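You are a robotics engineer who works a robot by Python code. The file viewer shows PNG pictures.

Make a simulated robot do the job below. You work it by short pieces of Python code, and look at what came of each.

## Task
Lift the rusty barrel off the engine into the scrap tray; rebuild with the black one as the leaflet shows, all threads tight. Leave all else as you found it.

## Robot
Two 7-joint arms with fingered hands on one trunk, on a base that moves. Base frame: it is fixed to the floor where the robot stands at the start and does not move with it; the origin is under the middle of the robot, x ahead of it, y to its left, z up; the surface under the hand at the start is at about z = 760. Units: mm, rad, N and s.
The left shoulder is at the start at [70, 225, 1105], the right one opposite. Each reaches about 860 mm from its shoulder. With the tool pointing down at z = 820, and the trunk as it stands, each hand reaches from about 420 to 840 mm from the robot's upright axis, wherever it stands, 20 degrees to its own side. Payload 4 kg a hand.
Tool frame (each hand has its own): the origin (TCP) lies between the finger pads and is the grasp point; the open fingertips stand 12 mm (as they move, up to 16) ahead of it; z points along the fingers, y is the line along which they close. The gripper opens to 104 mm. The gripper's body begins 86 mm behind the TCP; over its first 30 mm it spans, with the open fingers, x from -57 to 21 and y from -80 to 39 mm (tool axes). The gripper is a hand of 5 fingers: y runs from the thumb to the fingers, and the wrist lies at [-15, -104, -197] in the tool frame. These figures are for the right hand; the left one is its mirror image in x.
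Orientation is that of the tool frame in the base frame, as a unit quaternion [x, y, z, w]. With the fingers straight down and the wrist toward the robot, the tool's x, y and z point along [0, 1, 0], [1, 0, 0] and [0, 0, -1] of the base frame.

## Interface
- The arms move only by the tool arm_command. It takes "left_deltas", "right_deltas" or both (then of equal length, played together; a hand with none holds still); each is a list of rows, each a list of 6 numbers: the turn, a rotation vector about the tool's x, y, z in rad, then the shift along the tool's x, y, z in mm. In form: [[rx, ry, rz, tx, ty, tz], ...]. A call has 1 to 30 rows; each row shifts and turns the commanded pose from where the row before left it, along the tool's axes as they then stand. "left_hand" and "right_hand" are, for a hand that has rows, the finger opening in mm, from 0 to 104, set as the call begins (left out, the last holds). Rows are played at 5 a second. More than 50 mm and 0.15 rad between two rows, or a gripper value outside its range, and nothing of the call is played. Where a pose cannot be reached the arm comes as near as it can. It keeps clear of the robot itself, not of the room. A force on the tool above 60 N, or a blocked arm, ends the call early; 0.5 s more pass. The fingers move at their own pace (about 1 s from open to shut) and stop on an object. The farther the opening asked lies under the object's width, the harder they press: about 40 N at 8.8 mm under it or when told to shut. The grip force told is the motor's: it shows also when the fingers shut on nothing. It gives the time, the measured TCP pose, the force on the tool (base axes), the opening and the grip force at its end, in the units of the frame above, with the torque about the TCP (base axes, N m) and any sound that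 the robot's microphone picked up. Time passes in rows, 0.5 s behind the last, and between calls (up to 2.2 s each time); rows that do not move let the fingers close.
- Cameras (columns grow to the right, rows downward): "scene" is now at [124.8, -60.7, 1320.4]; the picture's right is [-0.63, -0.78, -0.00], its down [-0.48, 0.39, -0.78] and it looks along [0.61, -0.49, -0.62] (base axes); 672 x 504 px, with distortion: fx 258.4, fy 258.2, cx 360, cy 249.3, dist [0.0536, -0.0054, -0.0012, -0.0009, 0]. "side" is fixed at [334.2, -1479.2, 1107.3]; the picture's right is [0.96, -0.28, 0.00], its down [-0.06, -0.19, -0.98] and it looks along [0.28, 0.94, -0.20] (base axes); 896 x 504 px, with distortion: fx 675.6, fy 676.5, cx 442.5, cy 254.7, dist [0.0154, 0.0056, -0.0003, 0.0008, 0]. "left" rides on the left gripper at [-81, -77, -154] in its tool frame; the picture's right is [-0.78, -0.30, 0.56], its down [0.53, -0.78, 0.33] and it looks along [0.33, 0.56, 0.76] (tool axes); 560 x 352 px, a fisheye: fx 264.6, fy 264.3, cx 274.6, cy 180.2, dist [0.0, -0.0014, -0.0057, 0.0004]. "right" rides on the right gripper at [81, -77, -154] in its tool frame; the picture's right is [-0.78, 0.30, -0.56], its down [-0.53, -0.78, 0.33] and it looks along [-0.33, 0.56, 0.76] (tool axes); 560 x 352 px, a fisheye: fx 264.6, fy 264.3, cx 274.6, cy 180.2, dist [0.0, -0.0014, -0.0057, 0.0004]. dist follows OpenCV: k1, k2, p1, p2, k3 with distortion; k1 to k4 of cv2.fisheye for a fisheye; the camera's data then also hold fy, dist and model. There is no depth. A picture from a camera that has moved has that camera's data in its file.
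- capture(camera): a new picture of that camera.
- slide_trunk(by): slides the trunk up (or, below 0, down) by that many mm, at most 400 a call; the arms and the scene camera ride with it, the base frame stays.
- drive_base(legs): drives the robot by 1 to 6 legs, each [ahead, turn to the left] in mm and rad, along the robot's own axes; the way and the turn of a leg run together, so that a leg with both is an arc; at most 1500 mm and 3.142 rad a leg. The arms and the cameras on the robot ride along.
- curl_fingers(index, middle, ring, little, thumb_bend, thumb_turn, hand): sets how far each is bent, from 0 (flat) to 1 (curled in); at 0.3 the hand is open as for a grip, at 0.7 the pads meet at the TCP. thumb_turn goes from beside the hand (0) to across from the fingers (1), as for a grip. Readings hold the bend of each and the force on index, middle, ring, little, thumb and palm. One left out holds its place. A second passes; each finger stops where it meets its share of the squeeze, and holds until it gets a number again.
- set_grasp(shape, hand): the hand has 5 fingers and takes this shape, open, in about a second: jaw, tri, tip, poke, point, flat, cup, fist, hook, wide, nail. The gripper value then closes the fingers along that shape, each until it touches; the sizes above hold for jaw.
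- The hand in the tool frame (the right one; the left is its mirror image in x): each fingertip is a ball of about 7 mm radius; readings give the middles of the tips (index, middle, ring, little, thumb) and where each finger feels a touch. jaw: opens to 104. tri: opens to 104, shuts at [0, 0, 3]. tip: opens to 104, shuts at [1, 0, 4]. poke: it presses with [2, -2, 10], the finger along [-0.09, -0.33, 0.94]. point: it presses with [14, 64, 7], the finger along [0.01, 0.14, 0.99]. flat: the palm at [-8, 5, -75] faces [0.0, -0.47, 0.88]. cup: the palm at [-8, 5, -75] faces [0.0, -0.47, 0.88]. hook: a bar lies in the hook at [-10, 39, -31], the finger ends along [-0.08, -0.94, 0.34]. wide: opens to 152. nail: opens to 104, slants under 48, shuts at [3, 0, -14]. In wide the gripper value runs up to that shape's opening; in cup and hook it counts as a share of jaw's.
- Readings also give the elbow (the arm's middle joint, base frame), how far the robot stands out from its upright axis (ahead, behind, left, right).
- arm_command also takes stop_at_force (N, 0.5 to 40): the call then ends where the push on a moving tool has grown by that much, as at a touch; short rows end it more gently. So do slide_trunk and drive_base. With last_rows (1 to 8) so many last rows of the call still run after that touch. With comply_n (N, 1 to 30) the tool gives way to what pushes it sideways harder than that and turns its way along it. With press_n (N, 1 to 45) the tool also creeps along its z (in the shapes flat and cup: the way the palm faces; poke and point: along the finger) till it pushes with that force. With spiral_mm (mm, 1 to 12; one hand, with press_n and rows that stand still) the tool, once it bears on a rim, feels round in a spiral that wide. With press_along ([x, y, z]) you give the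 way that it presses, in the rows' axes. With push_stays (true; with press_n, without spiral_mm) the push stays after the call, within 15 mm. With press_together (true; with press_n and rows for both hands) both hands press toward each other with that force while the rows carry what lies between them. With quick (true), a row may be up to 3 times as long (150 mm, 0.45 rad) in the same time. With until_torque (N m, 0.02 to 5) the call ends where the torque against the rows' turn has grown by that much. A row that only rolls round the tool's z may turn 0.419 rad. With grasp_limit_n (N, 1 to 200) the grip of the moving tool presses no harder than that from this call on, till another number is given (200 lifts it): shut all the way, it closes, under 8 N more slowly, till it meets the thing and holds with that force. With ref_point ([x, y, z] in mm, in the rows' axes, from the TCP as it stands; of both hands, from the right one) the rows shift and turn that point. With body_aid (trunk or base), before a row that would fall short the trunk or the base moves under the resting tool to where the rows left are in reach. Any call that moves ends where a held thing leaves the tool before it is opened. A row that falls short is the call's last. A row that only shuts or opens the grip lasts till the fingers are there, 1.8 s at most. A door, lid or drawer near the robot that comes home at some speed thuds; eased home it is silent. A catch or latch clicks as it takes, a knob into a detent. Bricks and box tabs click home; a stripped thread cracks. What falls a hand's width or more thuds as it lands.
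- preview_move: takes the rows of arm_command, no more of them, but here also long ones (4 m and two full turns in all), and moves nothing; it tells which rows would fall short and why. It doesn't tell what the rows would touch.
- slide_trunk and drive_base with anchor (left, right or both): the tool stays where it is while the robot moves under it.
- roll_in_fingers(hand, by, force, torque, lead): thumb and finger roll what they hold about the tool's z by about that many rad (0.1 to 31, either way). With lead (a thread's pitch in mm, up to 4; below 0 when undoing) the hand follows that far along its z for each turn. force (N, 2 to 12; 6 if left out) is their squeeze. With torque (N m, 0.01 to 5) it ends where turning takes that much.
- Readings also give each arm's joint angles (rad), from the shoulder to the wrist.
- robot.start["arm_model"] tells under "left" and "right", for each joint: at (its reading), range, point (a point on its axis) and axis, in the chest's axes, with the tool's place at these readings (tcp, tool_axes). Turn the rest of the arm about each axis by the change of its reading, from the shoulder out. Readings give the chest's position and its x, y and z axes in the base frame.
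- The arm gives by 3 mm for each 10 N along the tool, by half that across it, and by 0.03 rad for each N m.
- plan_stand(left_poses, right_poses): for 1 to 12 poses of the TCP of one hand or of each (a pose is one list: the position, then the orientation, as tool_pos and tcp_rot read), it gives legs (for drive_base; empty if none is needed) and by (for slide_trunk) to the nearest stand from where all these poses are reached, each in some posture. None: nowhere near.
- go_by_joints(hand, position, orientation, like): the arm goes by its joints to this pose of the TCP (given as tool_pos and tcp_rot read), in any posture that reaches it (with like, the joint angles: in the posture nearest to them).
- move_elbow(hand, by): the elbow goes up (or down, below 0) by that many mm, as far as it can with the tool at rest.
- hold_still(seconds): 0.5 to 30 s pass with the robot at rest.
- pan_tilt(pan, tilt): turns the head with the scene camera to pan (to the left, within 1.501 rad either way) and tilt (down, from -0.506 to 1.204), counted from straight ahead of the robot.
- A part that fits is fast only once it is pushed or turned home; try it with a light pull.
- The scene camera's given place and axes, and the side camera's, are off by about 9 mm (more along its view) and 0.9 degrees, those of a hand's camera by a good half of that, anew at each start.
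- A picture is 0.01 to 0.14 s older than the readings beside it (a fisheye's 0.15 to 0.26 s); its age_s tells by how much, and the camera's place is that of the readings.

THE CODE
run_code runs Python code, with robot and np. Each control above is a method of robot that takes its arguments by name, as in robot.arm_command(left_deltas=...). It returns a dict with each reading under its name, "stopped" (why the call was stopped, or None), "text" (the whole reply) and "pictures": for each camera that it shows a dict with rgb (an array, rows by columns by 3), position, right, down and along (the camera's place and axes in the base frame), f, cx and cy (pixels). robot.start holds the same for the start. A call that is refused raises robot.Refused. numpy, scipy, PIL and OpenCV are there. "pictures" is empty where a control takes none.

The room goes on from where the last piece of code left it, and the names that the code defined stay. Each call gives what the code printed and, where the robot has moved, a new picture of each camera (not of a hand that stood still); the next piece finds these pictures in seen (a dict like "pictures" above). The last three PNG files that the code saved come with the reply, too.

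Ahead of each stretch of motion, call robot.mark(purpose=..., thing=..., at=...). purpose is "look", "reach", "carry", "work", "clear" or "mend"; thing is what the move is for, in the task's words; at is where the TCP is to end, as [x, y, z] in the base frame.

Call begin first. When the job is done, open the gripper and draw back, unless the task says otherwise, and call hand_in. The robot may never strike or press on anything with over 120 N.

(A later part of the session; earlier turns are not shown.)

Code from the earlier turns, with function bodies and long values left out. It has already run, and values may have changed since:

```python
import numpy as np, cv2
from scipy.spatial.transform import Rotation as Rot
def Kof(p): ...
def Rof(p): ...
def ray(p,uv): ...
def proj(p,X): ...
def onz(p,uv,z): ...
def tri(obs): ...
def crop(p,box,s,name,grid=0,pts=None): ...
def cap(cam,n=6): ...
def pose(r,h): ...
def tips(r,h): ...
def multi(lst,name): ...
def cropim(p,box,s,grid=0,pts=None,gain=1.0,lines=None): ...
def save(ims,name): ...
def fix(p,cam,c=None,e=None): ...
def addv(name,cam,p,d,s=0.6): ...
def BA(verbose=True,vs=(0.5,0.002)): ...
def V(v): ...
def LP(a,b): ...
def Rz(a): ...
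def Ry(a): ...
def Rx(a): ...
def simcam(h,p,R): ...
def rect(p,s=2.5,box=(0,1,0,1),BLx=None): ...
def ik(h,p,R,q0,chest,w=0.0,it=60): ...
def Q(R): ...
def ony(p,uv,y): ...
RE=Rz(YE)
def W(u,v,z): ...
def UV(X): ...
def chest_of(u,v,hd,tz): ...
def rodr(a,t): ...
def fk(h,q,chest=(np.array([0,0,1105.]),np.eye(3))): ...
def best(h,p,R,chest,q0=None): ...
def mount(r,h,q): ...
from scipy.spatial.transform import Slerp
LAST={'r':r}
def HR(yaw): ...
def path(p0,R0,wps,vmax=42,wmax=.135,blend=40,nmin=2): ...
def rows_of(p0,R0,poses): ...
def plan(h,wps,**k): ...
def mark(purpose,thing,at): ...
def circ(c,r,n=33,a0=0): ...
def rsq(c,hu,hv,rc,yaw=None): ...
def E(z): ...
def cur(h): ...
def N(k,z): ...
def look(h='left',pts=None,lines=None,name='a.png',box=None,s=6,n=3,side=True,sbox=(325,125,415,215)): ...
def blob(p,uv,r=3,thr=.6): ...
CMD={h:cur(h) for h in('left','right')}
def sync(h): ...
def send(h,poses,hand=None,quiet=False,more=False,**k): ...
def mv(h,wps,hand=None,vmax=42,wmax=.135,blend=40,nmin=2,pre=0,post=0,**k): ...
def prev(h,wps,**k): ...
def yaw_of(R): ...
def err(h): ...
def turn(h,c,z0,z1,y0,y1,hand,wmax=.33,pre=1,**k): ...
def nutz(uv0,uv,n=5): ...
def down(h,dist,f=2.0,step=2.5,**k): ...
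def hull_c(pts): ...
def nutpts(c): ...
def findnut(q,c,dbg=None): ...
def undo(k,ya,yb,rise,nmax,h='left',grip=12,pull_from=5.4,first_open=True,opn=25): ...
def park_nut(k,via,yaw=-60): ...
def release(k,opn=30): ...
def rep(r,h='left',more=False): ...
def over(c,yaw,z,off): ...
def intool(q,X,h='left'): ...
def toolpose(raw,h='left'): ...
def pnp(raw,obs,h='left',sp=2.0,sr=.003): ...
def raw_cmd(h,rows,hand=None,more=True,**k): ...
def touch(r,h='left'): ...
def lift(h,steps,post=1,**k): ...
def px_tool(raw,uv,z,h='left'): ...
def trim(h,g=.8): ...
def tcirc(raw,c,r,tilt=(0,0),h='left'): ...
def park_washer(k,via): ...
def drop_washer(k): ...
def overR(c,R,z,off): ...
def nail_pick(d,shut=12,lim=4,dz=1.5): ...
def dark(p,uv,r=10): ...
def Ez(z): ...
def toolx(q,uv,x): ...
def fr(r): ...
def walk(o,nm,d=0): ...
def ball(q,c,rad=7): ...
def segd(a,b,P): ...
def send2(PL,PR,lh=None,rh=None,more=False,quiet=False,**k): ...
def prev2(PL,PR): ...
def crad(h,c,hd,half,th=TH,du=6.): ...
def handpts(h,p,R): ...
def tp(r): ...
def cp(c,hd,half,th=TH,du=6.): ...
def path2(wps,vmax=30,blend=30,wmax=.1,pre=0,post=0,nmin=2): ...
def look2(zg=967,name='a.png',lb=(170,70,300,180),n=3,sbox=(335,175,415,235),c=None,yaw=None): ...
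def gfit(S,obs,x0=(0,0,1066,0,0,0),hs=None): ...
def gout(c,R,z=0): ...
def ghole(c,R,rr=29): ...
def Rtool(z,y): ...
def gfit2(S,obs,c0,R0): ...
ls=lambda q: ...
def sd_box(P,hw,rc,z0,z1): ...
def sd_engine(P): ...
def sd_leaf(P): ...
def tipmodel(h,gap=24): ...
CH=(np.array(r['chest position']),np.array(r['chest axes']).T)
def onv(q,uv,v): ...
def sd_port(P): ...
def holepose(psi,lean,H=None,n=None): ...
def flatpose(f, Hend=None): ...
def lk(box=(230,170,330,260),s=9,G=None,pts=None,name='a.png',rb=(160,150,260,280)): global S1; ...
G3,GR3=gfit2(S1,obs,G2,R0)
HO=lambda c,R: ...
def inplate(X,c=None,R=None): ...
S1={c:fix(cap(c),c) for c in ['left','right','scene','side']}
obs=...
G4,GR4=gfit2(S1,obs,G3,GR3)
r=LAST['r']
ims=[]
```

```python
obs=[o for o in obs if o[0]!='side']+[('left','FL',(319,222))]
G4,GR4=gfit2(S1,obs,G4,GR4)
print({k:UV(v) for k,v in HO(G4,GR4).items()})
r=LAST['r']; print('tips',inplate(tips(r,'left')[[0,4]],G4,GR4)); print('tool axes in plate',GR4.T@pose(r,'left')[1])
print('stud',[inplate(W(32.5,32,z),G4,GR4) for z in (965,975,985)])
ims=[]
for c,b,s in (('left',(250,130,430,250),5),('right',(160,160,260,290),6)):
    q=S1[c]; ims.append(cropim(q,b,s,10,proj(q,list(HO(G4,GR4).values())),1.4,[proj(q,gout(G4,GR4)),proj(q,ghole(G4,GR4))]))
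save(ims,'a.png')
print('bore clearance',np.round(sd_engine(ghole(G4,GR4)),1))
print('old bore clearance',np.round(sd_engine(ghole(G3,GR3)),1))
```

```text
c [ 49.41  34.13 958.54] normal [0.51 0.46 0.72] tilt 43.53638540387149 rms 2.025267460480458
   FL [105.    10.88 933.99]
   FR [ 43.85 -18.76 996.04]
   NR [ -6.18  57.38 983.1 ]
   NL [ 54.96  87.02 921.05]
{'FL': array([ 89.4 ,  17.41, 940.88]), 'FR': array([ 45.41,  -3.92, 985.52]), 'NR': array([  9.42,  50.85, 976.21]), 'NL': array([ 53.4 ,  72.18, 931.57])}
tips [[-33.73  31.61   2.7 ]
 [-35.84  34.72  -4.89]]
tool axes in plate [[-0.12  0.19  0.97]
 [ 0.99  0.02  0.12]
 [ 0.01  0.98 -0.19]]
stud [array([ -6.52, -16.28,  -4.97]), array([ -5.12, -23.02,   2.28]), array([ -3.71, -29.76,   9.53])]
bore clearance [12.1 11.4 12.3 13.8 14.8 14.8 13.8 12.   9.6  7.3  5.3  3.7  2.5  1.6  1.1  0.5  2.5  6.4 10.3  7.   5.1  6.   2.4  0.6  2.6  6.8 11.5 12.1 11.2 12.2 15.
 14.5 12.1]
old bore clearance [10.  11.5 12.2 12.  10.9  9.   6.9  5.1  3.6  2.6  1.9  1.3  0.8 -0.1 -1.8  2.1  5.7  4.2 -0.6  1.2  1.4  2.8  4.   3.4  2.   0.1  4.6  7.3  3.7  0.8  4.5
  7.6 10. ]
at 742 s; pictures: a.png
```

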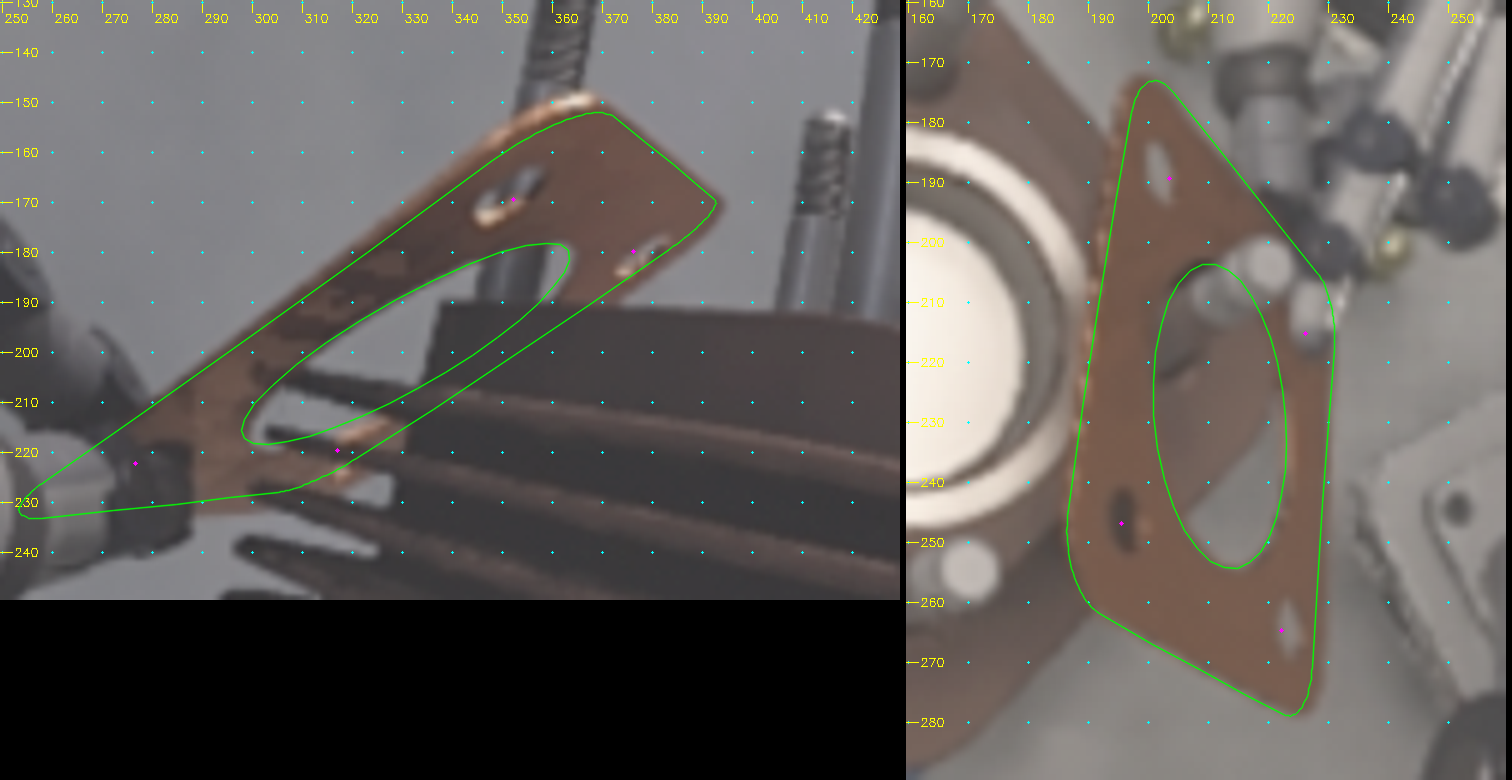

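```python
p,R=CMD['left']; TM=np.array([.4,.8,3.3])
H0=UV(p+R@TM); print(H0)
Sx=np.array([32.5,32.])
d=H0[:2]-Sx; az0=np.arctan2(d[1],d[0]); a0=np.radians(41.5); L0=np.hypot(*d)/np.cos(a0); zc0=H0[2]+L0*np.sin(a0); print(np.degrees(az0),L0,zc0)
zz=RE@np.array([np.cos(np.radians(-55)),np.sin(np.radians(-55)),0]); up=np.array([0,0,1.])
Rend=np.c_[np.cross(up,zz),up,zz]@Rx(11)
sl=Slerp([0,1],Rot.from_matrix([R,Rend]))
def lev(t):
    a=a0*(1-t); L=L0+(68-L0)*t; az=az0+(np.radians(46)-az0)*t; zc=zc0+(966.8-zc0)*t
    H=W(*(Sx+L*np.cos(a)*np.array([np.cos(az),np.sin(az)])),zc-L*np.sin(a)); Rt=sl(t).as_matrix()
    return H-Rt@TM,Rt
ease=lambda n:(1-np.cos(np.pi*np.arange(1,n+1)/n))/2
for t in (0,.25,.5,.75,1):
    P,Rt=lev(t); M=tipmodel('left',0); X=P+M[:,:3]@Rt.T; print(UV(P+Rt@TM),(sd_engine(X)-M[:,3]).min(),(sd_port(X)-M[:,3]).min())
ps=[lev(.5*t) for t in ease(9)]
r=send('left',ps+[ps[-1]]*2,stop_at_force=4,more=True); print(touch(r))
lk(box=(240,130,420,260),s=5,rb=(160,160,270,290))
```

```text
[ 51.84  73.23 929.34]
64.86913902002848 60.800168038397146 969.6239183687405
[ 51.84  73.23 929.34] 6.491540926704062 18.400828049129927
[ 59.17  78.48 936.56] 14.571144646581196 30.627558281357643
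[ 66.67  81.59 945.4 ] 21.710495825481892 43.10770576670692
[ 73.73  82.4  955.58] 27.440917408415537 55.42869822691131
[ 79.74  80.92 966.8 ] 32.08320835826104 64.99269433663115
t 744.8 left uvz [ 63.14  82.42 944.8 ] rpy [-72.23 -60.83  10.46] F [ 0.71 -0.93 -0.1 ] M [-0.02 -0.03  0.01] gap 0.2 grip 3.1 stop: None
    ff [0.0, 0.1, 0.0, 0.0, 0.0, 0.0] tips [-1.7, 1.5, 3.9] [2.9, -2.8, 3.0] q [-0.094, 0.042, -0.204, 1.332, 2.553, -0.951, -2.08] elbow [-347.97  306.87  994.7 ] chest z 1325.4 ['f: [1.745, -1.745]']
[]
at 745 s; pictures: scene, left, side, a.png
```

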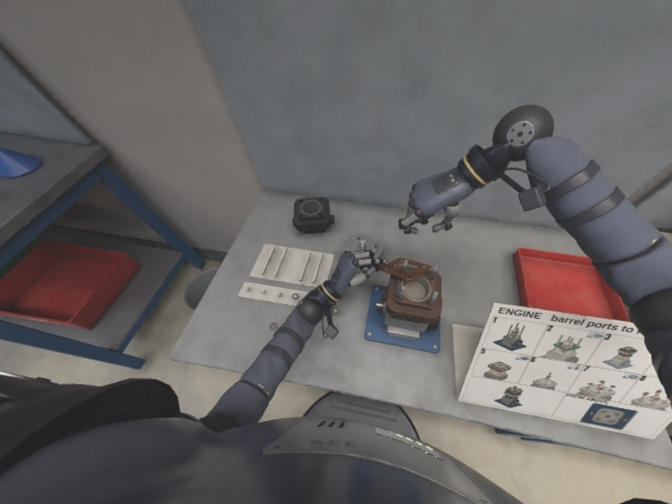

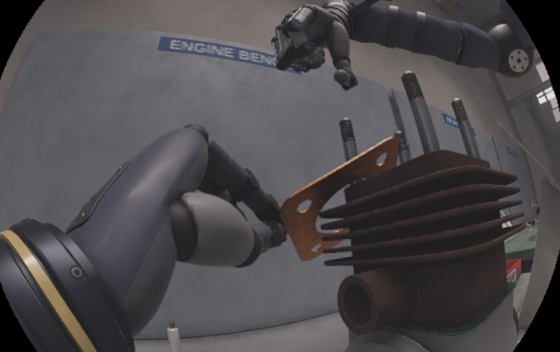

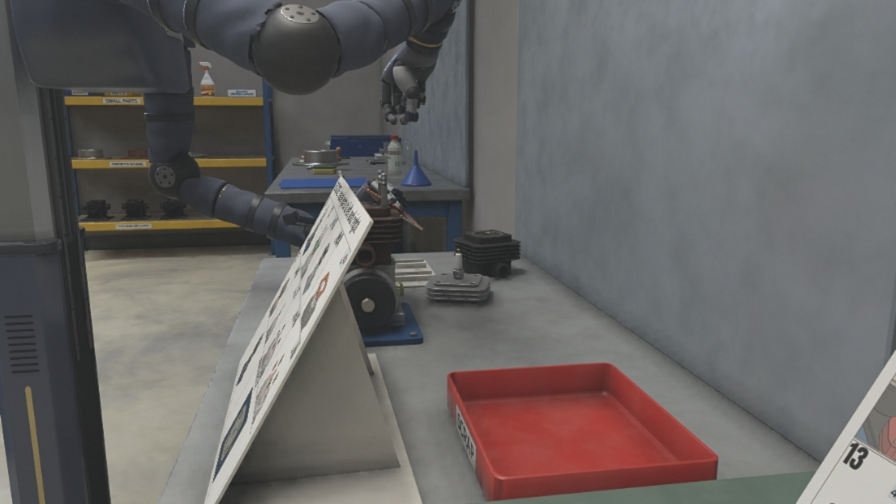

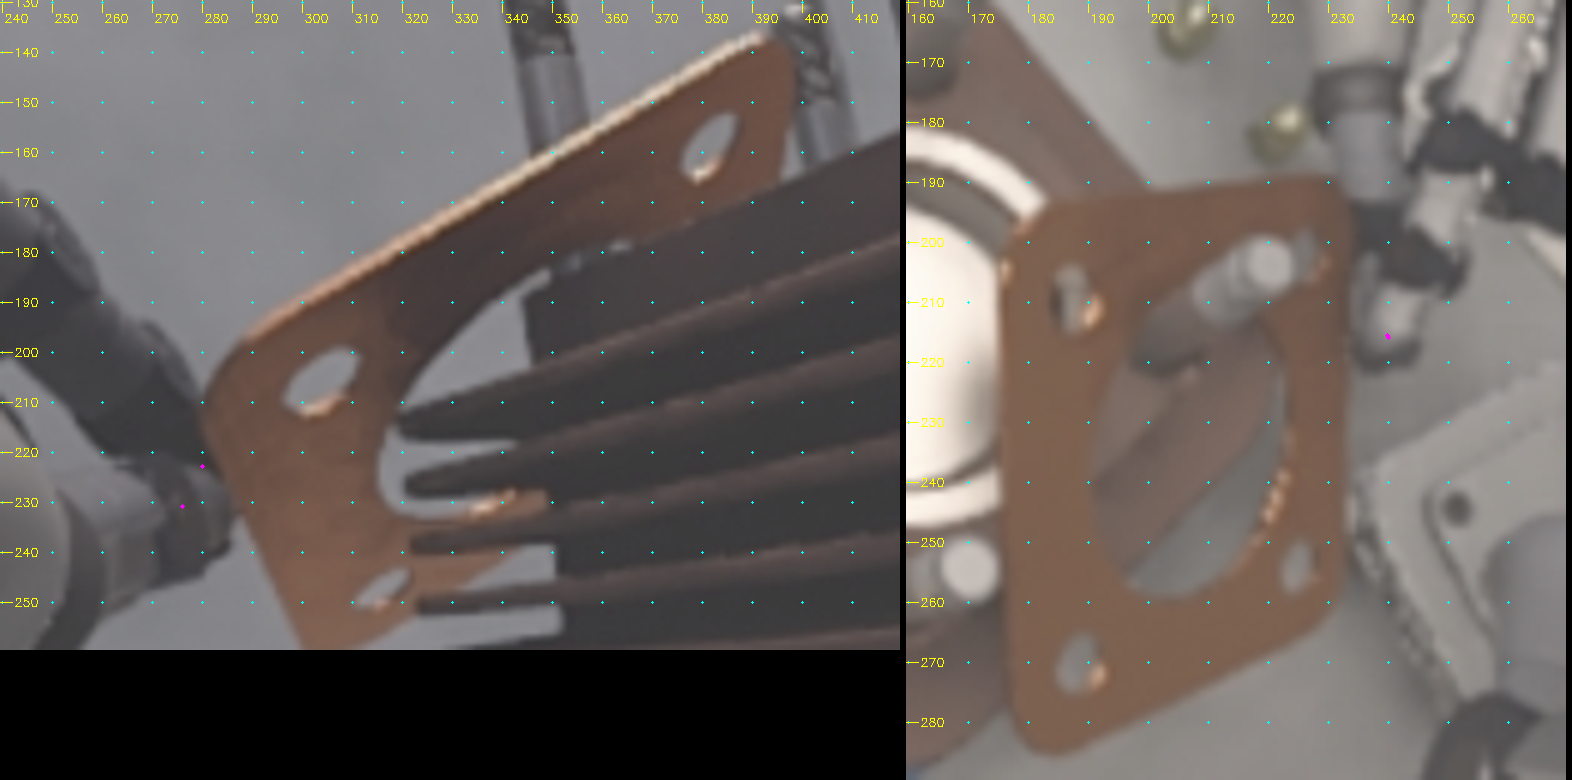

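```python
S1={c:fix(cap(c),c) for c in ['left','right','scene','side']}
save([cropim(S1['left'],(250,125,420,275),5,10,None,1.4),cropim(S1['right'],(160,170,260,295),6,10,None,1.4)],'a.png')
save([cropim(S1['scene'],(350,235,450,315),8,10,None,1.4),cropim(S1['side'],(350,165,440,245),8,10,None,1.4)],'b.png')
```

```text
at 745 s; pictures: a.png, b.png
```

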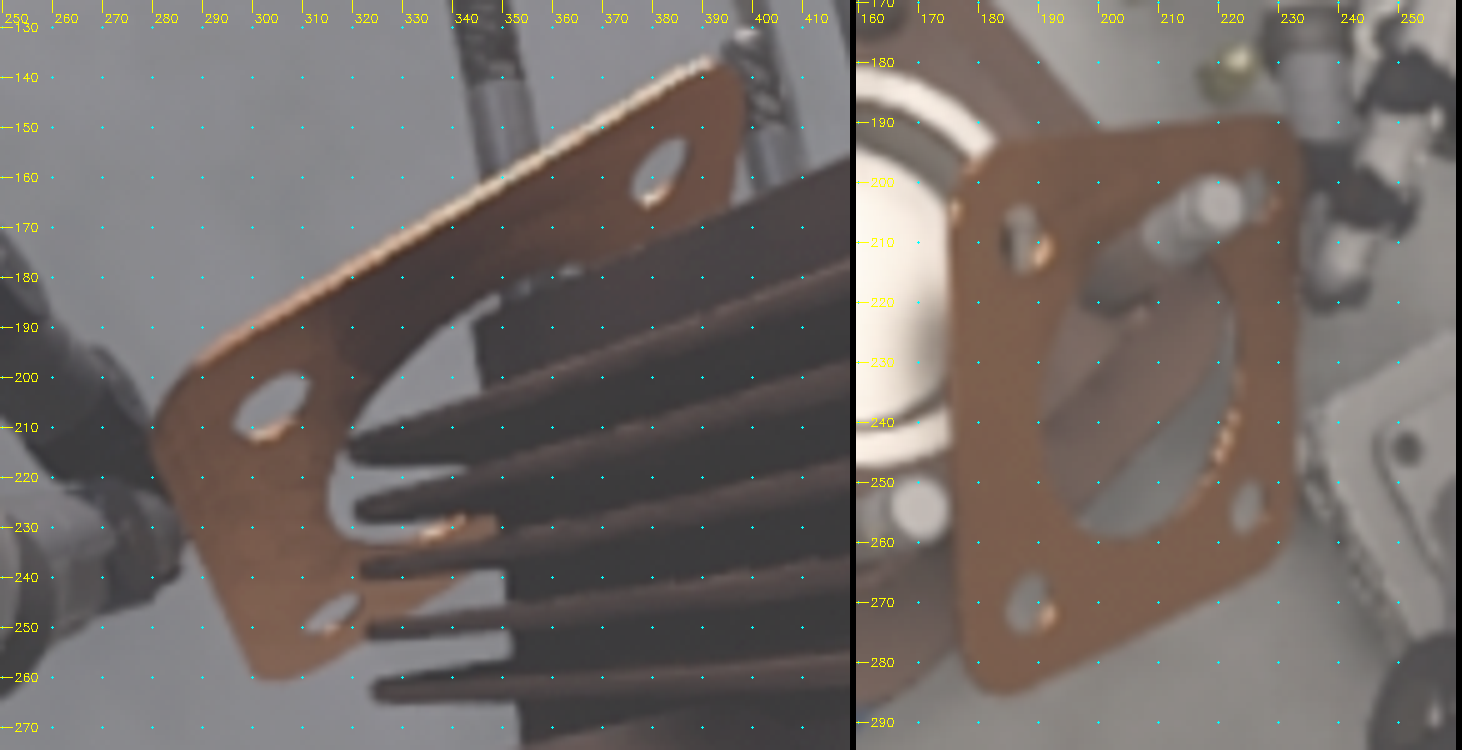

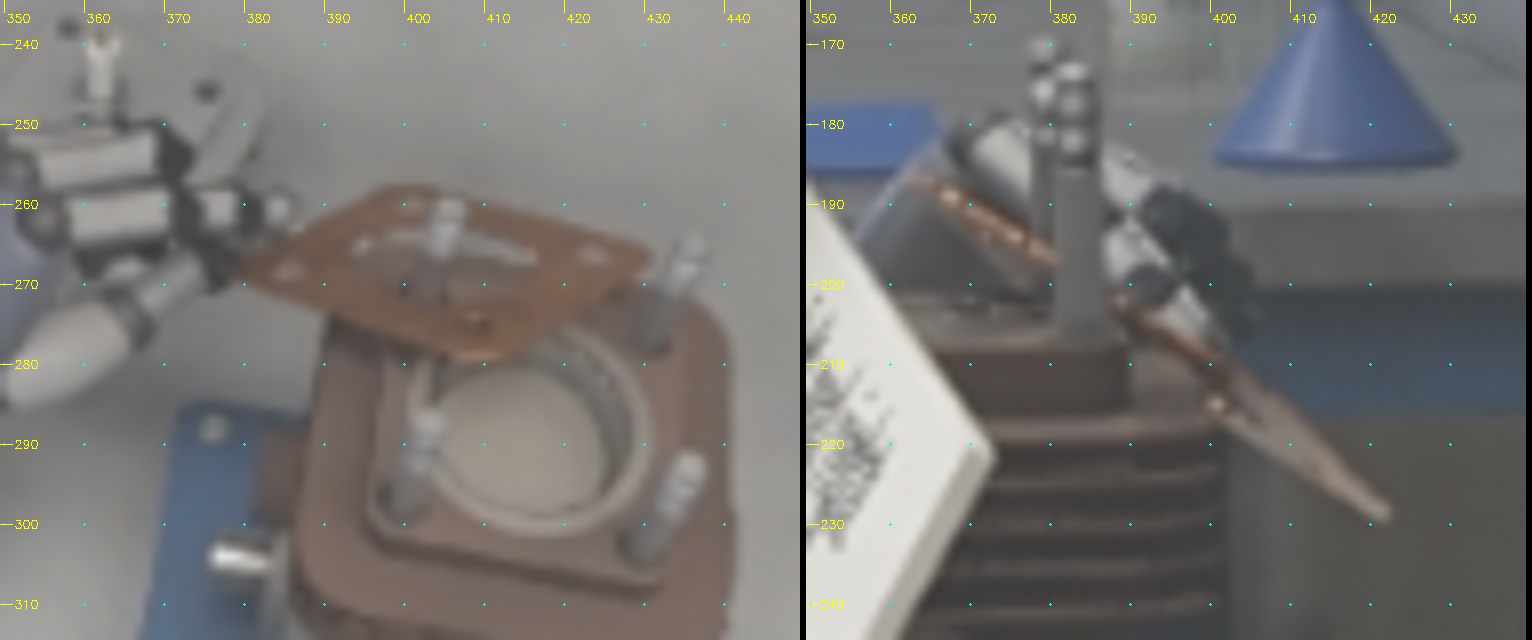

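```python
obs=[('right','NR',(187.5,209.5)),('right','FR',(188.5,270.3)),('right','FL',(224.8,254.3)),('right','NL',(226,203)),('left','NL',(304,205.7)),('left','NR',(381.5,158.5)),('left','FL',(316.3,247)),('scene','NL',(385.5,268.3)),('scene','NR',(409,274.3)),('scene','FR',(423.3,266.2)),('scene','FL',(401,260))]
G5,GR5=gfit2(S1,obs,G3,GR3)
print({k:UV(v) for k,v in HO(G5,GR5).items()}); print(RE.T@GR5)
r=LAST['r']; print('tips',inplate(tips(r,'left')[[0,4]],G5,GR5)); print('tool axes in plate',GR5.T@pose(r,'left')[1])
print('stud',[inplate(W(32.5,32,z),G5,GR5) for z in (965,975,985)])
print('bore clearance',np.round(sd_engine(ghole(G5,GR5)),1))
# clearance of the plate's underside
gx,gy=np.meshgrid(np.arange(-49,50,2),np.arange(-49,50,2)); Pp=np.c_[gx.ravel(),gy.ravel(),-1.4*np.ones(gx.size)]
ok=(np.hypot(Pp[:,0],Pp[:,1])>29)&(np.hypot(np.maximum(abs(Pp[:,0])-36.7,0),np.maximum(abs(Pp[:,1])-36.7,0))<13); Pp=Pp[ok]
d=sd_engine(G5+Pp@GR5.T); i=np.argsort(d)[:25]; print(np.c_[Pp[i,:2],d[i],[UV(x) for x in G5+Pp[i]@GR5.T]])
```

```text
c [ 51.24  26.34 954.47] normal [0.58 0.15 0.8 ] tilt 36.63193996167185 rms 0.6882707805349064
   FL [102.19  37.81 915.65]
   FR [ 66.14 -36.99 955.31]
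   NR [  0.29  14.88 993.28]
   NL [ 36.34  89.68 953.62]
{'FL': array([ 87.89,  34.6 , 926.54]), 'FR': array([ 61.96, -19.22, 955.08]), 'NR': array([ 14.59,  18.09, 982.39]), 'NL': array([ 40.52,  71.91, 953.86])}
[[ 0.72  0.39  0.58]
 [-0.56  0.81  0.15]
 [-0.41 -0.43  0.8 ]]
tips [[-16.42  51.04   8.69]
 [-14.84  56.29   5.48]]
tool axes in plate [[ 0.38 -0.15  0.91]
 [ 0.9  -0.18 -0.41]
 [ 0.22  0.97  0.06]]
stud [array([-20.94,  -7.28,  -1.55]), array([-25.07, -11.59,   6.47]), array([-29.2 , -15.9 ,  14.49])]
bore clearance [12.6 14.4 15.4 15.4 14.5 12.8 10.4  8.   5.6  3.3  1.1 -1.2  2.1  5.5  8.7  5.   1.6  1.9 -0.2  2.1  6.5  6.5  5.6  4.1  2.   1.7  6.3  6.2  2.8  2.8  6.7
 10.  12.6]
[[-15.    25.    -1.16  49.49  54.92 948.76]
 [-17.    25.    -0.88  48.06  56.04 949.58]
 [-19.    23.    -0.73  45.84  55.54 951.27]
 [-19.    25.    -0.45  46.63  57.17 950.41]
 [  3.   -29.    -0.39  41.22   0.87 964.61]
 [  5.   -31.    -0.36  41.87  -1.88 964.64]
 [ 23.   -19.     0.06  59.45  -2.27 952.04]
 [-21.    23.     0.09  44.41  56.67 952.09]
 [  7.   -33.     0.11  42.51  -4.63 964.68]
 [-21.    25.     0.15  45.2   58.3  951.23]
 [  5.   -29.     0.25  42.65  -0.25 963.78]
 [  1.   -29.     0.43  39.79   2.   965.43]
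 [  3.   -31.     0.47  40.43  -0.75 965.47]
 [  5.   -33.     0.5   41.08  -3.5  965.5 ]
 [-13.    27.     0.51  51.7   55.41 947.07]
 [  7.   -35.     0.54  41.73  -6.26 965.54]
 [-11.    27.     0.55  53.14  54.29 946.24]
 [  9.   -37.     0.58  42.38  -9.01 965.58]
 [-15.    27.     0.64  50.27  56.54 947.89]
 [ 25.   -21.     0.7   60.1   -5.02 952.08]
 [-27.   -11.     0.71  26.8   32.42 969.22]
 [-29.    -1.     0.74  29.29  41.67 965.74]
 [  9.   -35.     0.76  43.16  -7.38 964.72]
 [ 11.   -39.     0.88  43.03 -11.76 965.61]
 [-23.    25.     0.89  43.76  59.42 952.06]]
at 745 s; pictures: none, as the robot has not moved
```

```python
r=LAST['r']; T=tips(r,'right')[[0,4]]
save([cropim(S1['left'],(260,5,380,105),7,10,proj(S1['left'],T),1.6),cropim(S1['right'],(235,150,345,325),5,10,proj(S1['right'],T),1.3)],'a.png')
save([cropim(S1['side'],(370,60,440,135),10,10,None,1.6),cropim(S1['scene'],(390,190,470,245),10,10,proj(S1['scene'],T),1.3)],'b.png')
print(r['right_fingertips'])
```

```text
[[2.3, 21.2, -13.8], [-8.9, -4.5, -47.2], [-25.2, -6.8, -54.4], [-35.6, -8.5, -61.8], [2.2, -21.6, -15.3]]
at 745 s; pictures: a.png, b.png
```

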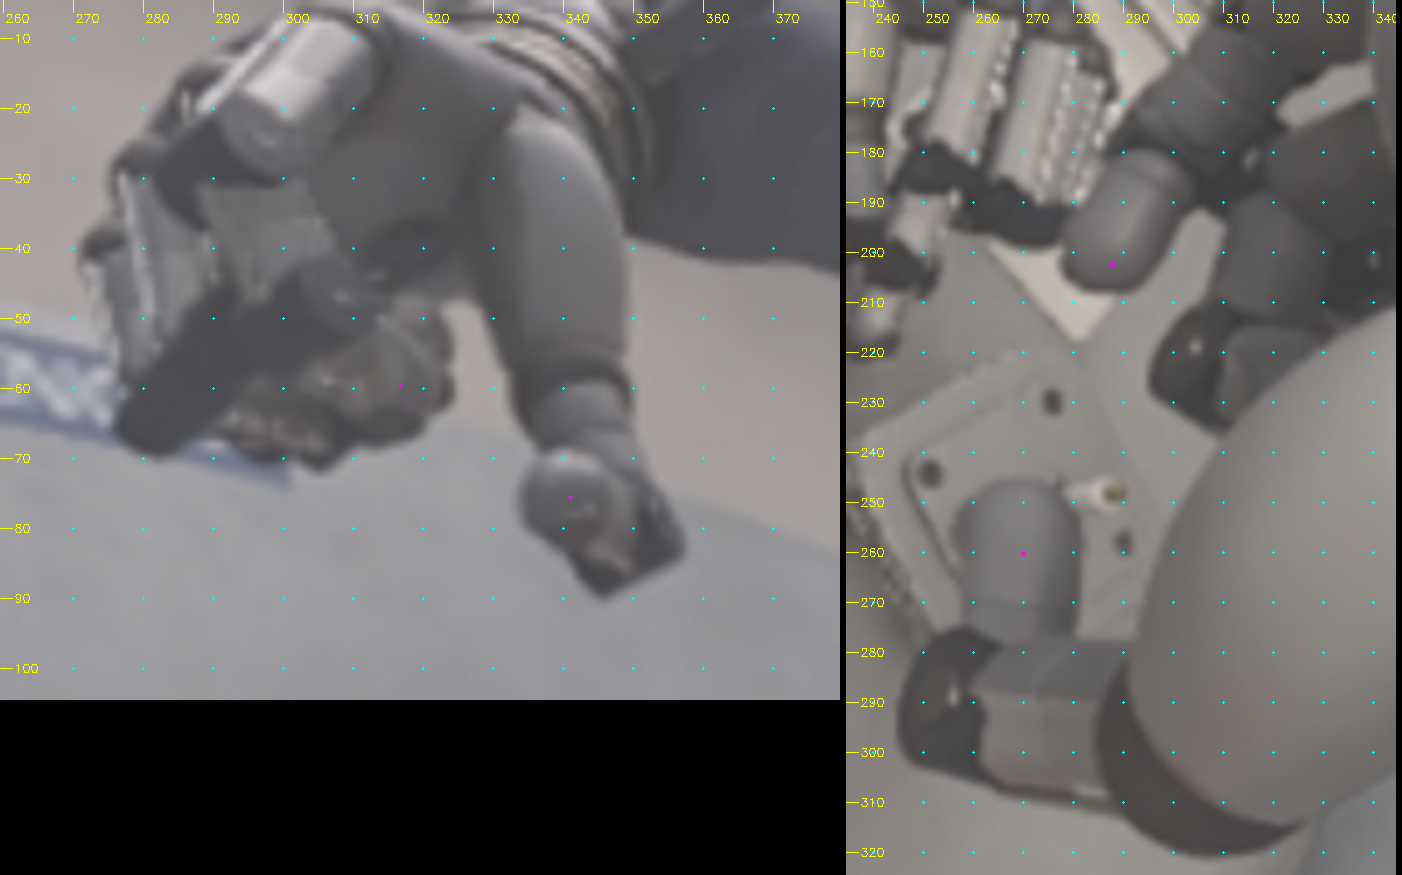

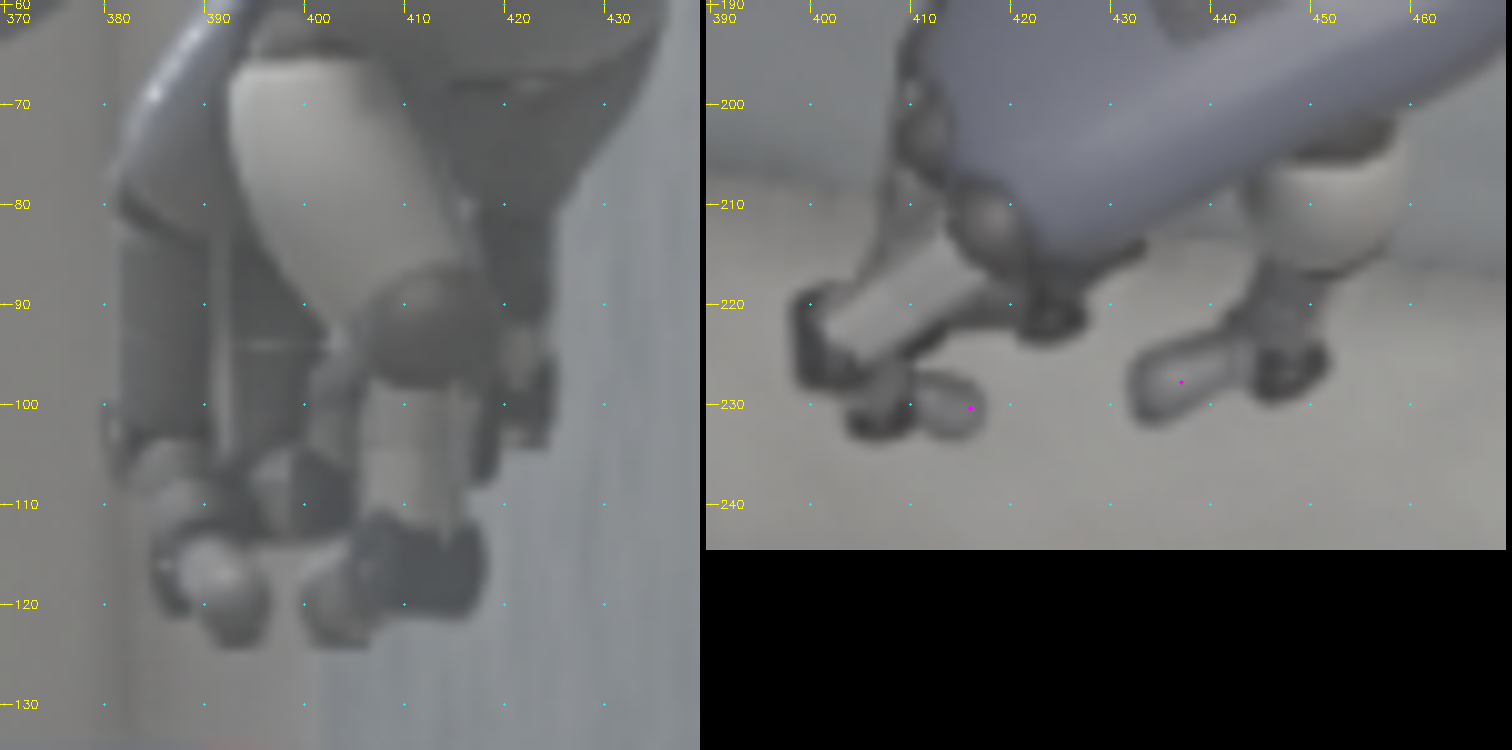

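```python
ex,ey,en=GR5.T
A1=W(41,1,965.2); axp=np.cross(en,up); axp/=np.linalg.norm(axp); tl=np.arccos(en[2])
def piv(f): return Rot.from_rotvec(axp*tl*f).as_matrix()
GL=A1+piv(1)@(G5-A1); GRL=piv(1)@GR5
print('level',UV(GL),np.degrees(np.arctan2(*(RE.T@GRL[:,0])[[1,0]])),UV(GL+GRL@[20,38,0]))
yawR=np.degrees(np.arctan2(*(RE.T@GRL[:,0])[[1,0]]))
pR=GL+GRL@[39.3,0,0]+[0,0,100]
print(best('right',pR-[0,0,88],HR(yawR),CH,LAST['r']['right_joint angles'])[:2])
PR=path(*CMD['right'],[(pR,HR(yawR))],wmax=.148)
print(len(PR))
p,R=CMD['left']
PL=path(p,R,[(p+ey*13-ex*2,R)],vmax=3)
prev2(PL,PR)
q=np.array(LAST['r']['right_joint angles']); cl=[]
for P,Rr in PR:
    q,e1,e2,pts=ik('right',P,Rr,q,CH); M=tipmodel('right',28); X=P+M[:,:3]@Rr.T; ML=tipmodel('left',0); XL=p+ML[:,:3]@R.T
    cl.append([(sd_engine(X)-M[:,3]).min(),(np.linalg.norm(X[:,None]-XL[None],axis=2)-M[:,3][:,None]-ML[:,3][None]).min(),e1])
print(np.min(cl,0),q)
```

```text
level [ 54.35  27.13 966.23] -32.00617708471596 [ 91.45  48.76 966.23]
(np.float64(0.22340962345926496), array([ 0.27, -0.18, -0.52,  1.84, -0.6 , -1.78,  0.85]))
18
18 every row is in reach
left fingertips at the last pose, as now bent (base frame): [[600.0, -309.0, 942.0], [581.0, -252.0, 942.0], [590.0, -238.0, 935.0], [596.0, -229.0, 931.0], [601.0, -306.0, 936.0]]
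right fingertips at the last pose, as now bent (base frame): [[627.0, -405.0, 1081.0], [601.0, -399.0, 1114.0], [589.0, -409.0, 1122.0], [581.0, -417.0, 1129.0], [594.0, -379.0, 1082.0]]
[ 47.84 109.59   0.  ] [ 1.22  0.36 -1.4   1.94  0.66 -1.99  1.89]
at 745 s; pictures: scene, side
```

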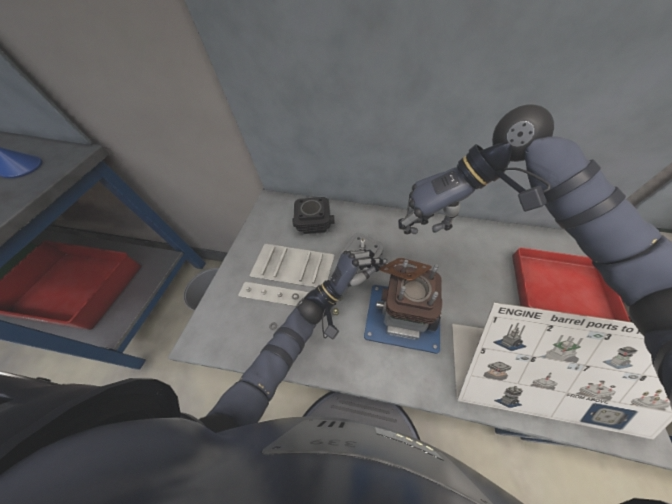

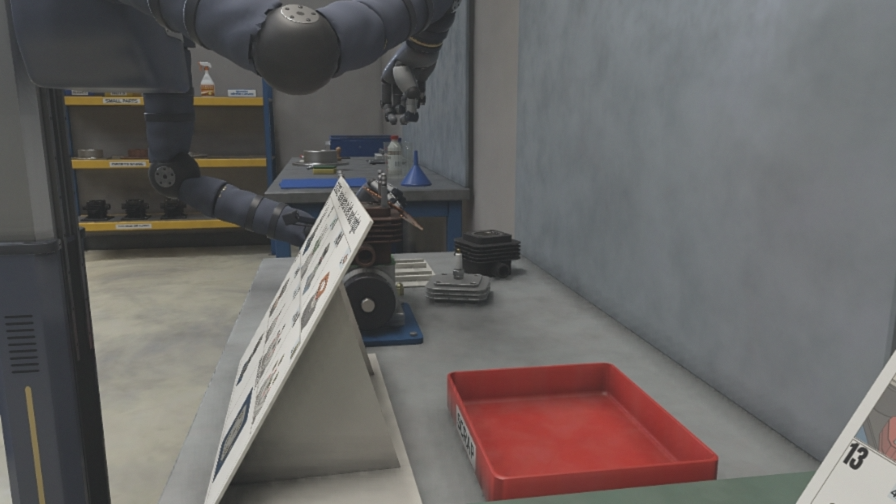

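```python
pR_,RR_=cur('right')
def tt(obs):
    X,e=tri([(S1[c],uv) for c,uv in obs]); return RR_.T@(X-pR_),e
print('thumb IP',tt([('right',(266,292)),('scene',(447.5,226.5)),('left',(351,82))]))
print('thumb MCP',tt([('right',(306,298)),('scene',(449,213)),('left',(341,62))]))
print('thumb tip',tt([('right',(269,258)),('scene',(436,227.7)),('left',(340,76))]))
print('index DIP',tt([('right',(297,183)),('scene',(407,229.5)),('left',(301,66))]))
print('index PIP',tt([('right',(313,166)),('scene',(402,223)),('left',(283,63))]))
qR=LAST['r']['right_joint angles']
for dz in (0,100):
  C2=(CH[0]+[0,0,dz],CH[1])
  for yaw in (-45,-32,135,148):
    print(dz,yaw,[np.round(best('right',np.r_[pR[:2],z],HR(yaw),C2,qR)[0],2) for z in (977,1050)],np.round(best('right',np.r_[pR[:2],977],HR(yaw),C2,qR)[1],2))
```

```text
thumb IP (array([  0.81, -43.02, -16.98]), [array([-4.2,  0.2]), array([-0.2, -0.7]), array([-0.8, -0.3])])
thumb MCP (array([ -4.9 , -41.33, -48.84]), [array([ 0.1, -4.7]), array([ 1.5, -0. ]), array([-1. ,  0.9])])
thumb tip (array([  1.02, -20.82, -13.75]), [array([1.2, 0.2]), array([0.1, 0.3]), array([ 0.1, -0. ])])
index DIP (array([-6.15, 37.74, -6.43]), [array([-0.6,  7.9]), array([-1.1,  0.9]), array([-0.9, -4.8])])
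index PIP (array([-14.67,  50.02, -14.56]), [array([ 2.3, 14.5]), array([-2.4,  2.2]), array([ 0.8, -8.6])])
0 -45 [np.float64(0.15), np.float64(0.47)] [ 0.29 -0.25 -0.51  1.76 -0.73 -1.86  1.02]
0 -32 [np.float64(0.23), np.float64(0.51)] [ 0.27 -0.18 -0.53  1.84 -0.59 -1.78  0.86]
0 135 [np.float64(0.7), np.float64(0.64)] [ 1.38  0.39 -1.75  1.23  2.16 -1.3  -1.7 ]
0 148 [np.float64(0.61), np.float64(0.55)] [ 1.45  0.3  -1.87  1.13  2.25 -1.39 -1.93]
100 -45 [np.float64(0.31), np.float64(0.2)] [ 0.27 -0.09 -0.64  1.56 -0.55 -1.7   1.31]
100 -32 [np.float64(0.41), np.float64(0.27)] [ 0.26  0.   -0.68  1.64 -0.44 -1.6   1.16]
100 135 [np.float64(0.7), np.float64(0.72)] [ 1.14  0.3  -1.62  0.99  1.98 -1.31 -1.84]
100 148 [np.float64(0.61), np.float64(0.63)] [ 1.2   0.21 -1.75  0.88  2.07 -1.4  -2.06]
at 745 s; pictures: none, as the robot has not moved
```

```python
mark('mend','copper head gasket',GL+GRL@[39.3,0,11])
pR=GL+GRL@[39.3,0,0]+[0,0,95]
PR=path(*CMD['right'],[(pR,HR(148))])
p,R=CMD['left']
PL=path(p,R,[(p+ey*16+en*1,R)],vmax=4)
r=send2(PL,PR)
r=send('left',[CMD['left']]*3,hand=32,grasp_limit_n=20,more=True)
T=np.array(r['left_fingertips'])
if T[4,1]<-18 and T[0,1]>15:
    r=rep(robot.curl_fingers(index=1.0,hand='left'),'left',True); print(r['left_bend'],r['left_fingertips'])
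lk(box=(240,130,420,280),s=5,G=(G5,GR5),rb=(170,120,310,260))
```

```text
t 746.7 left uvz [ 71.77  95.45 940.1 ] rpy [-72.26 -60.9   10.4 ] F [ 0.76  0.39 -0.1 ] M [-0.    0.04  0.01] gap 0.2 grip 4.2 stop: None
t 746.7 right uvz [  89.2     6.83 1060.9 ] rpy [ -0.02  -0.26 147.89] F [ 0.4   0.04 -0.7 ] M [0.01 0.01 0.01] gap 27.9 grip 0.0 stop: None
t 748.2 left uvz [ 71.75  95.65 940.1 ] rpy [-72.26 -60.9   10.4 ] F [-0.81  0.01 -0.3 ] M [ 0.    0.   -0.01] gap 32.6 grip 0.0 stop: None
    ff [0.0, 0.0, 0.1, 0.0, 0.0, 0.1] tips [-1.0, 22.7, 4.5] [0.2, -24.5, 4.2] q [-0.068, 0.056, -0.185, 1.281, 2.562, -0.988, -2.073] elbow [-339.53  313.33  998.5 ] chest z 1327.0 ['f: [1.745, -1.745]']
t 749.5 left uvz [ 71.76  95.55 940.1 ] rpy [-72.26 -60.9   10.4 ] F [-0.71  0.02  0.6 ] M [-0.    0.01 -0.01] gap 3.8 grip 0.1 stop: None
    ff [0.0, 0.1, 0.0, 0.0, 0.0, 0.0] tips [-4.1, -12.7, -9.7] [0.2, -24.5, 4.2] q [-0.068, 0.056, -0.185, 1.281, 2.562, -0.988, -2.073] elbow [-339.53  313.33  998.5 ] chest z 1327.0 []
[0.79, 0.93, 0.95, 0.96, 0.58, 1.0] [[-4.1, -12.7, -9.7], [7.7, -4.7, -47.1], [25.0, -6.7, -55.0], [36.9, -7.6, -62.1], [0.2, -24.5, 4.2]]
at 749 s; pictures: scene, right, left, side, a.png
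```

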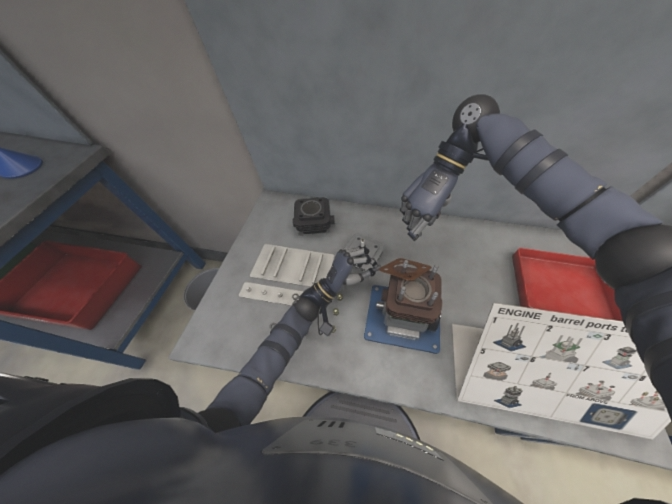

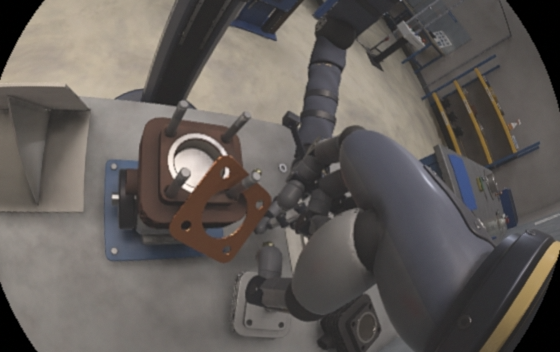

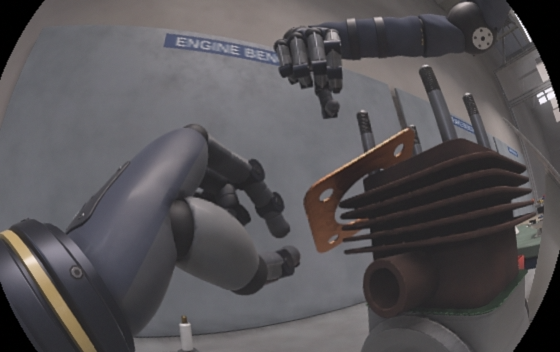

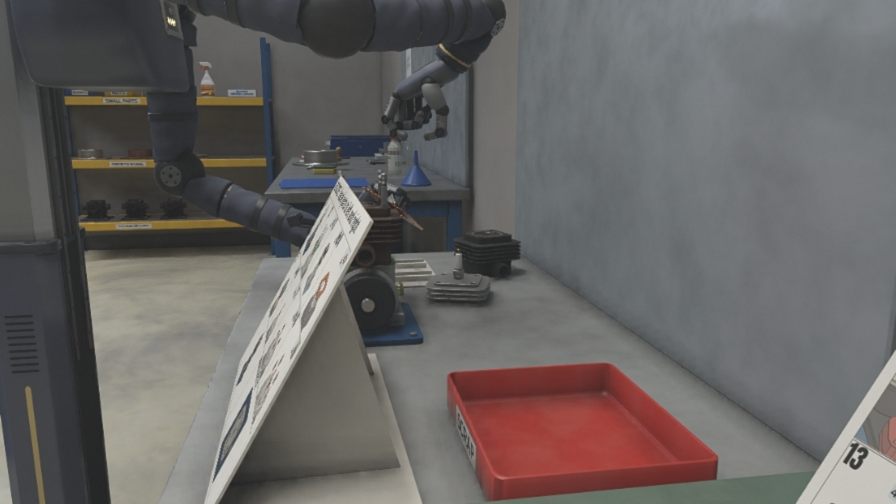

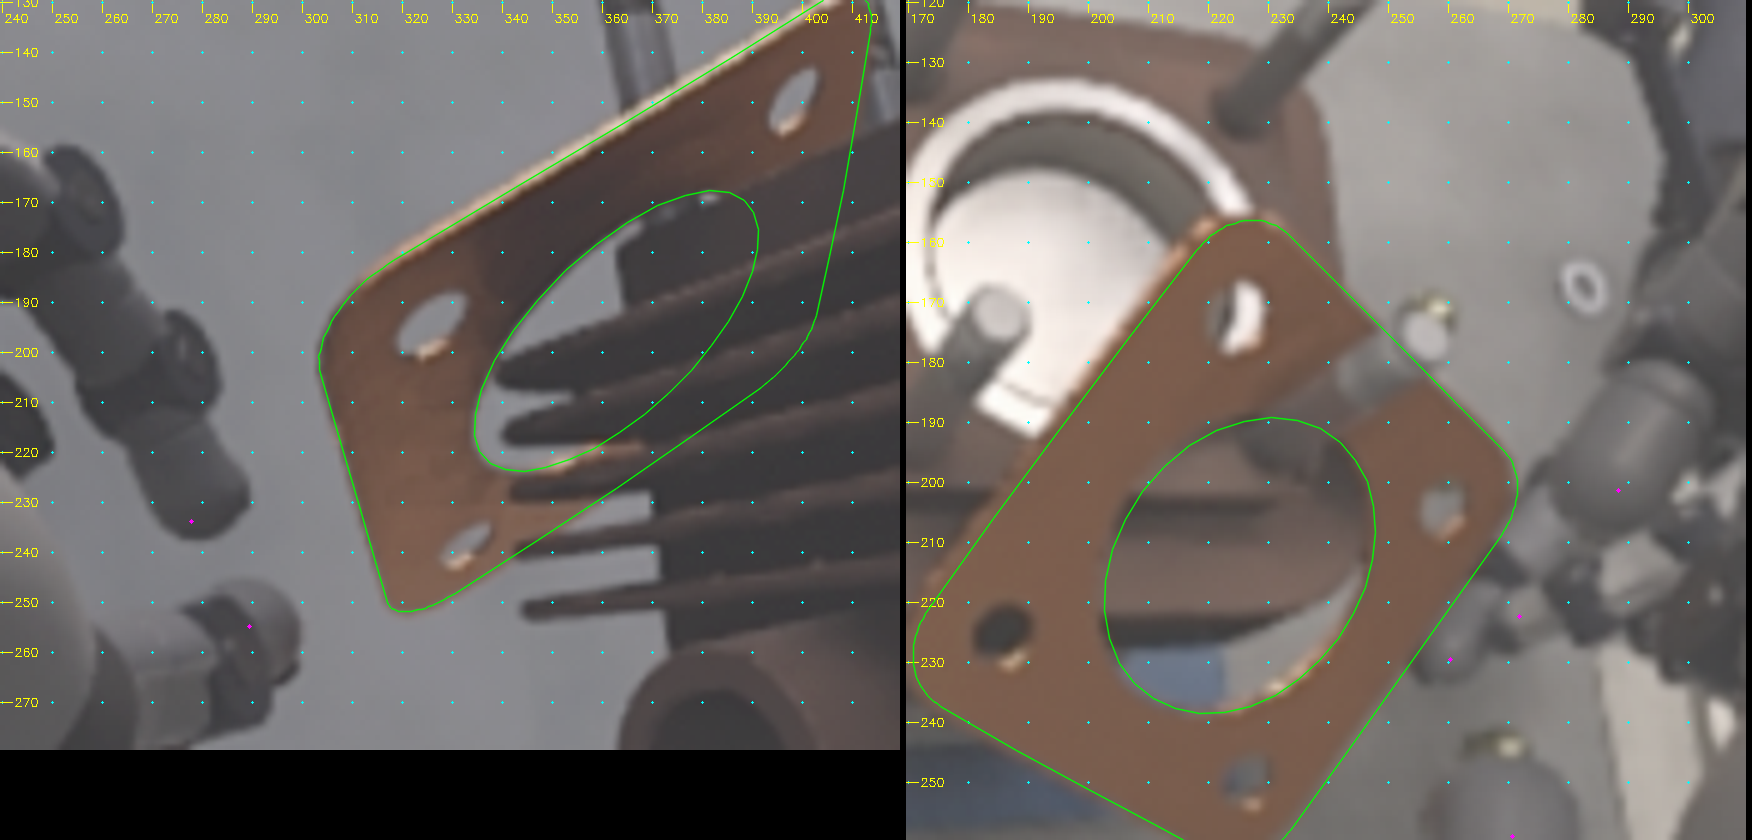

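```python
r=LAST['r']; TH=np.array([0.2,-24.3,3.7])
print(inplate(tips(r,'left')[[0,4]],G5,GR5))
p,R=CMD['left']
def th(xyz,R=R,c=G5,Rg=GR5): return c+Rg@np.array(xyz,float)-R@TH,R
trim('left',.6)
r=mv('left',[th((-4,63,-14))],vmax=3,post=3,more=True,stop_at_force=3); print(r['left_bend'])
print(inplate(tips(r,'left'),G5,GR5))
```

```text
[[-26.91  73.06  -3.4 ]
 [-10.84  73.35 -13.01]]
t 752.0 left uvz [ 72.75  82.88 940.9 ] rpy [-72.26 -60.9   10.4 ] F [0.01 0.81 0.4 ] M [ 0.02  0.02 -0.01] gap 28.4 grip 0.0 stop: None
    ff [0.0, 0.0, 0.0, 0.1, 0.0, 0.0] tips [-4.0, -17.6, -40.4] [0.2, -24.5, 4.2] q [-0.066, 0.031, -0.192, 1.283, 2.548, -0.974, -2.082] elbow [-337.93  301.64  999.3 ] chest z 1327.0 ['f: [1.745, -1.745]']
[0.91, 0.93, 0.95, 0.96, 0.46, 1.0]
[[-46.58  76.31 -10.75]
 [-50.09  87.2    3.99]
 [-50.32 106.27   5.43]
 [-52.06 119.98   6.77]
 [ -3.32  63.1  -13.65]]
at 752 s; pictures: scene, left, side
```

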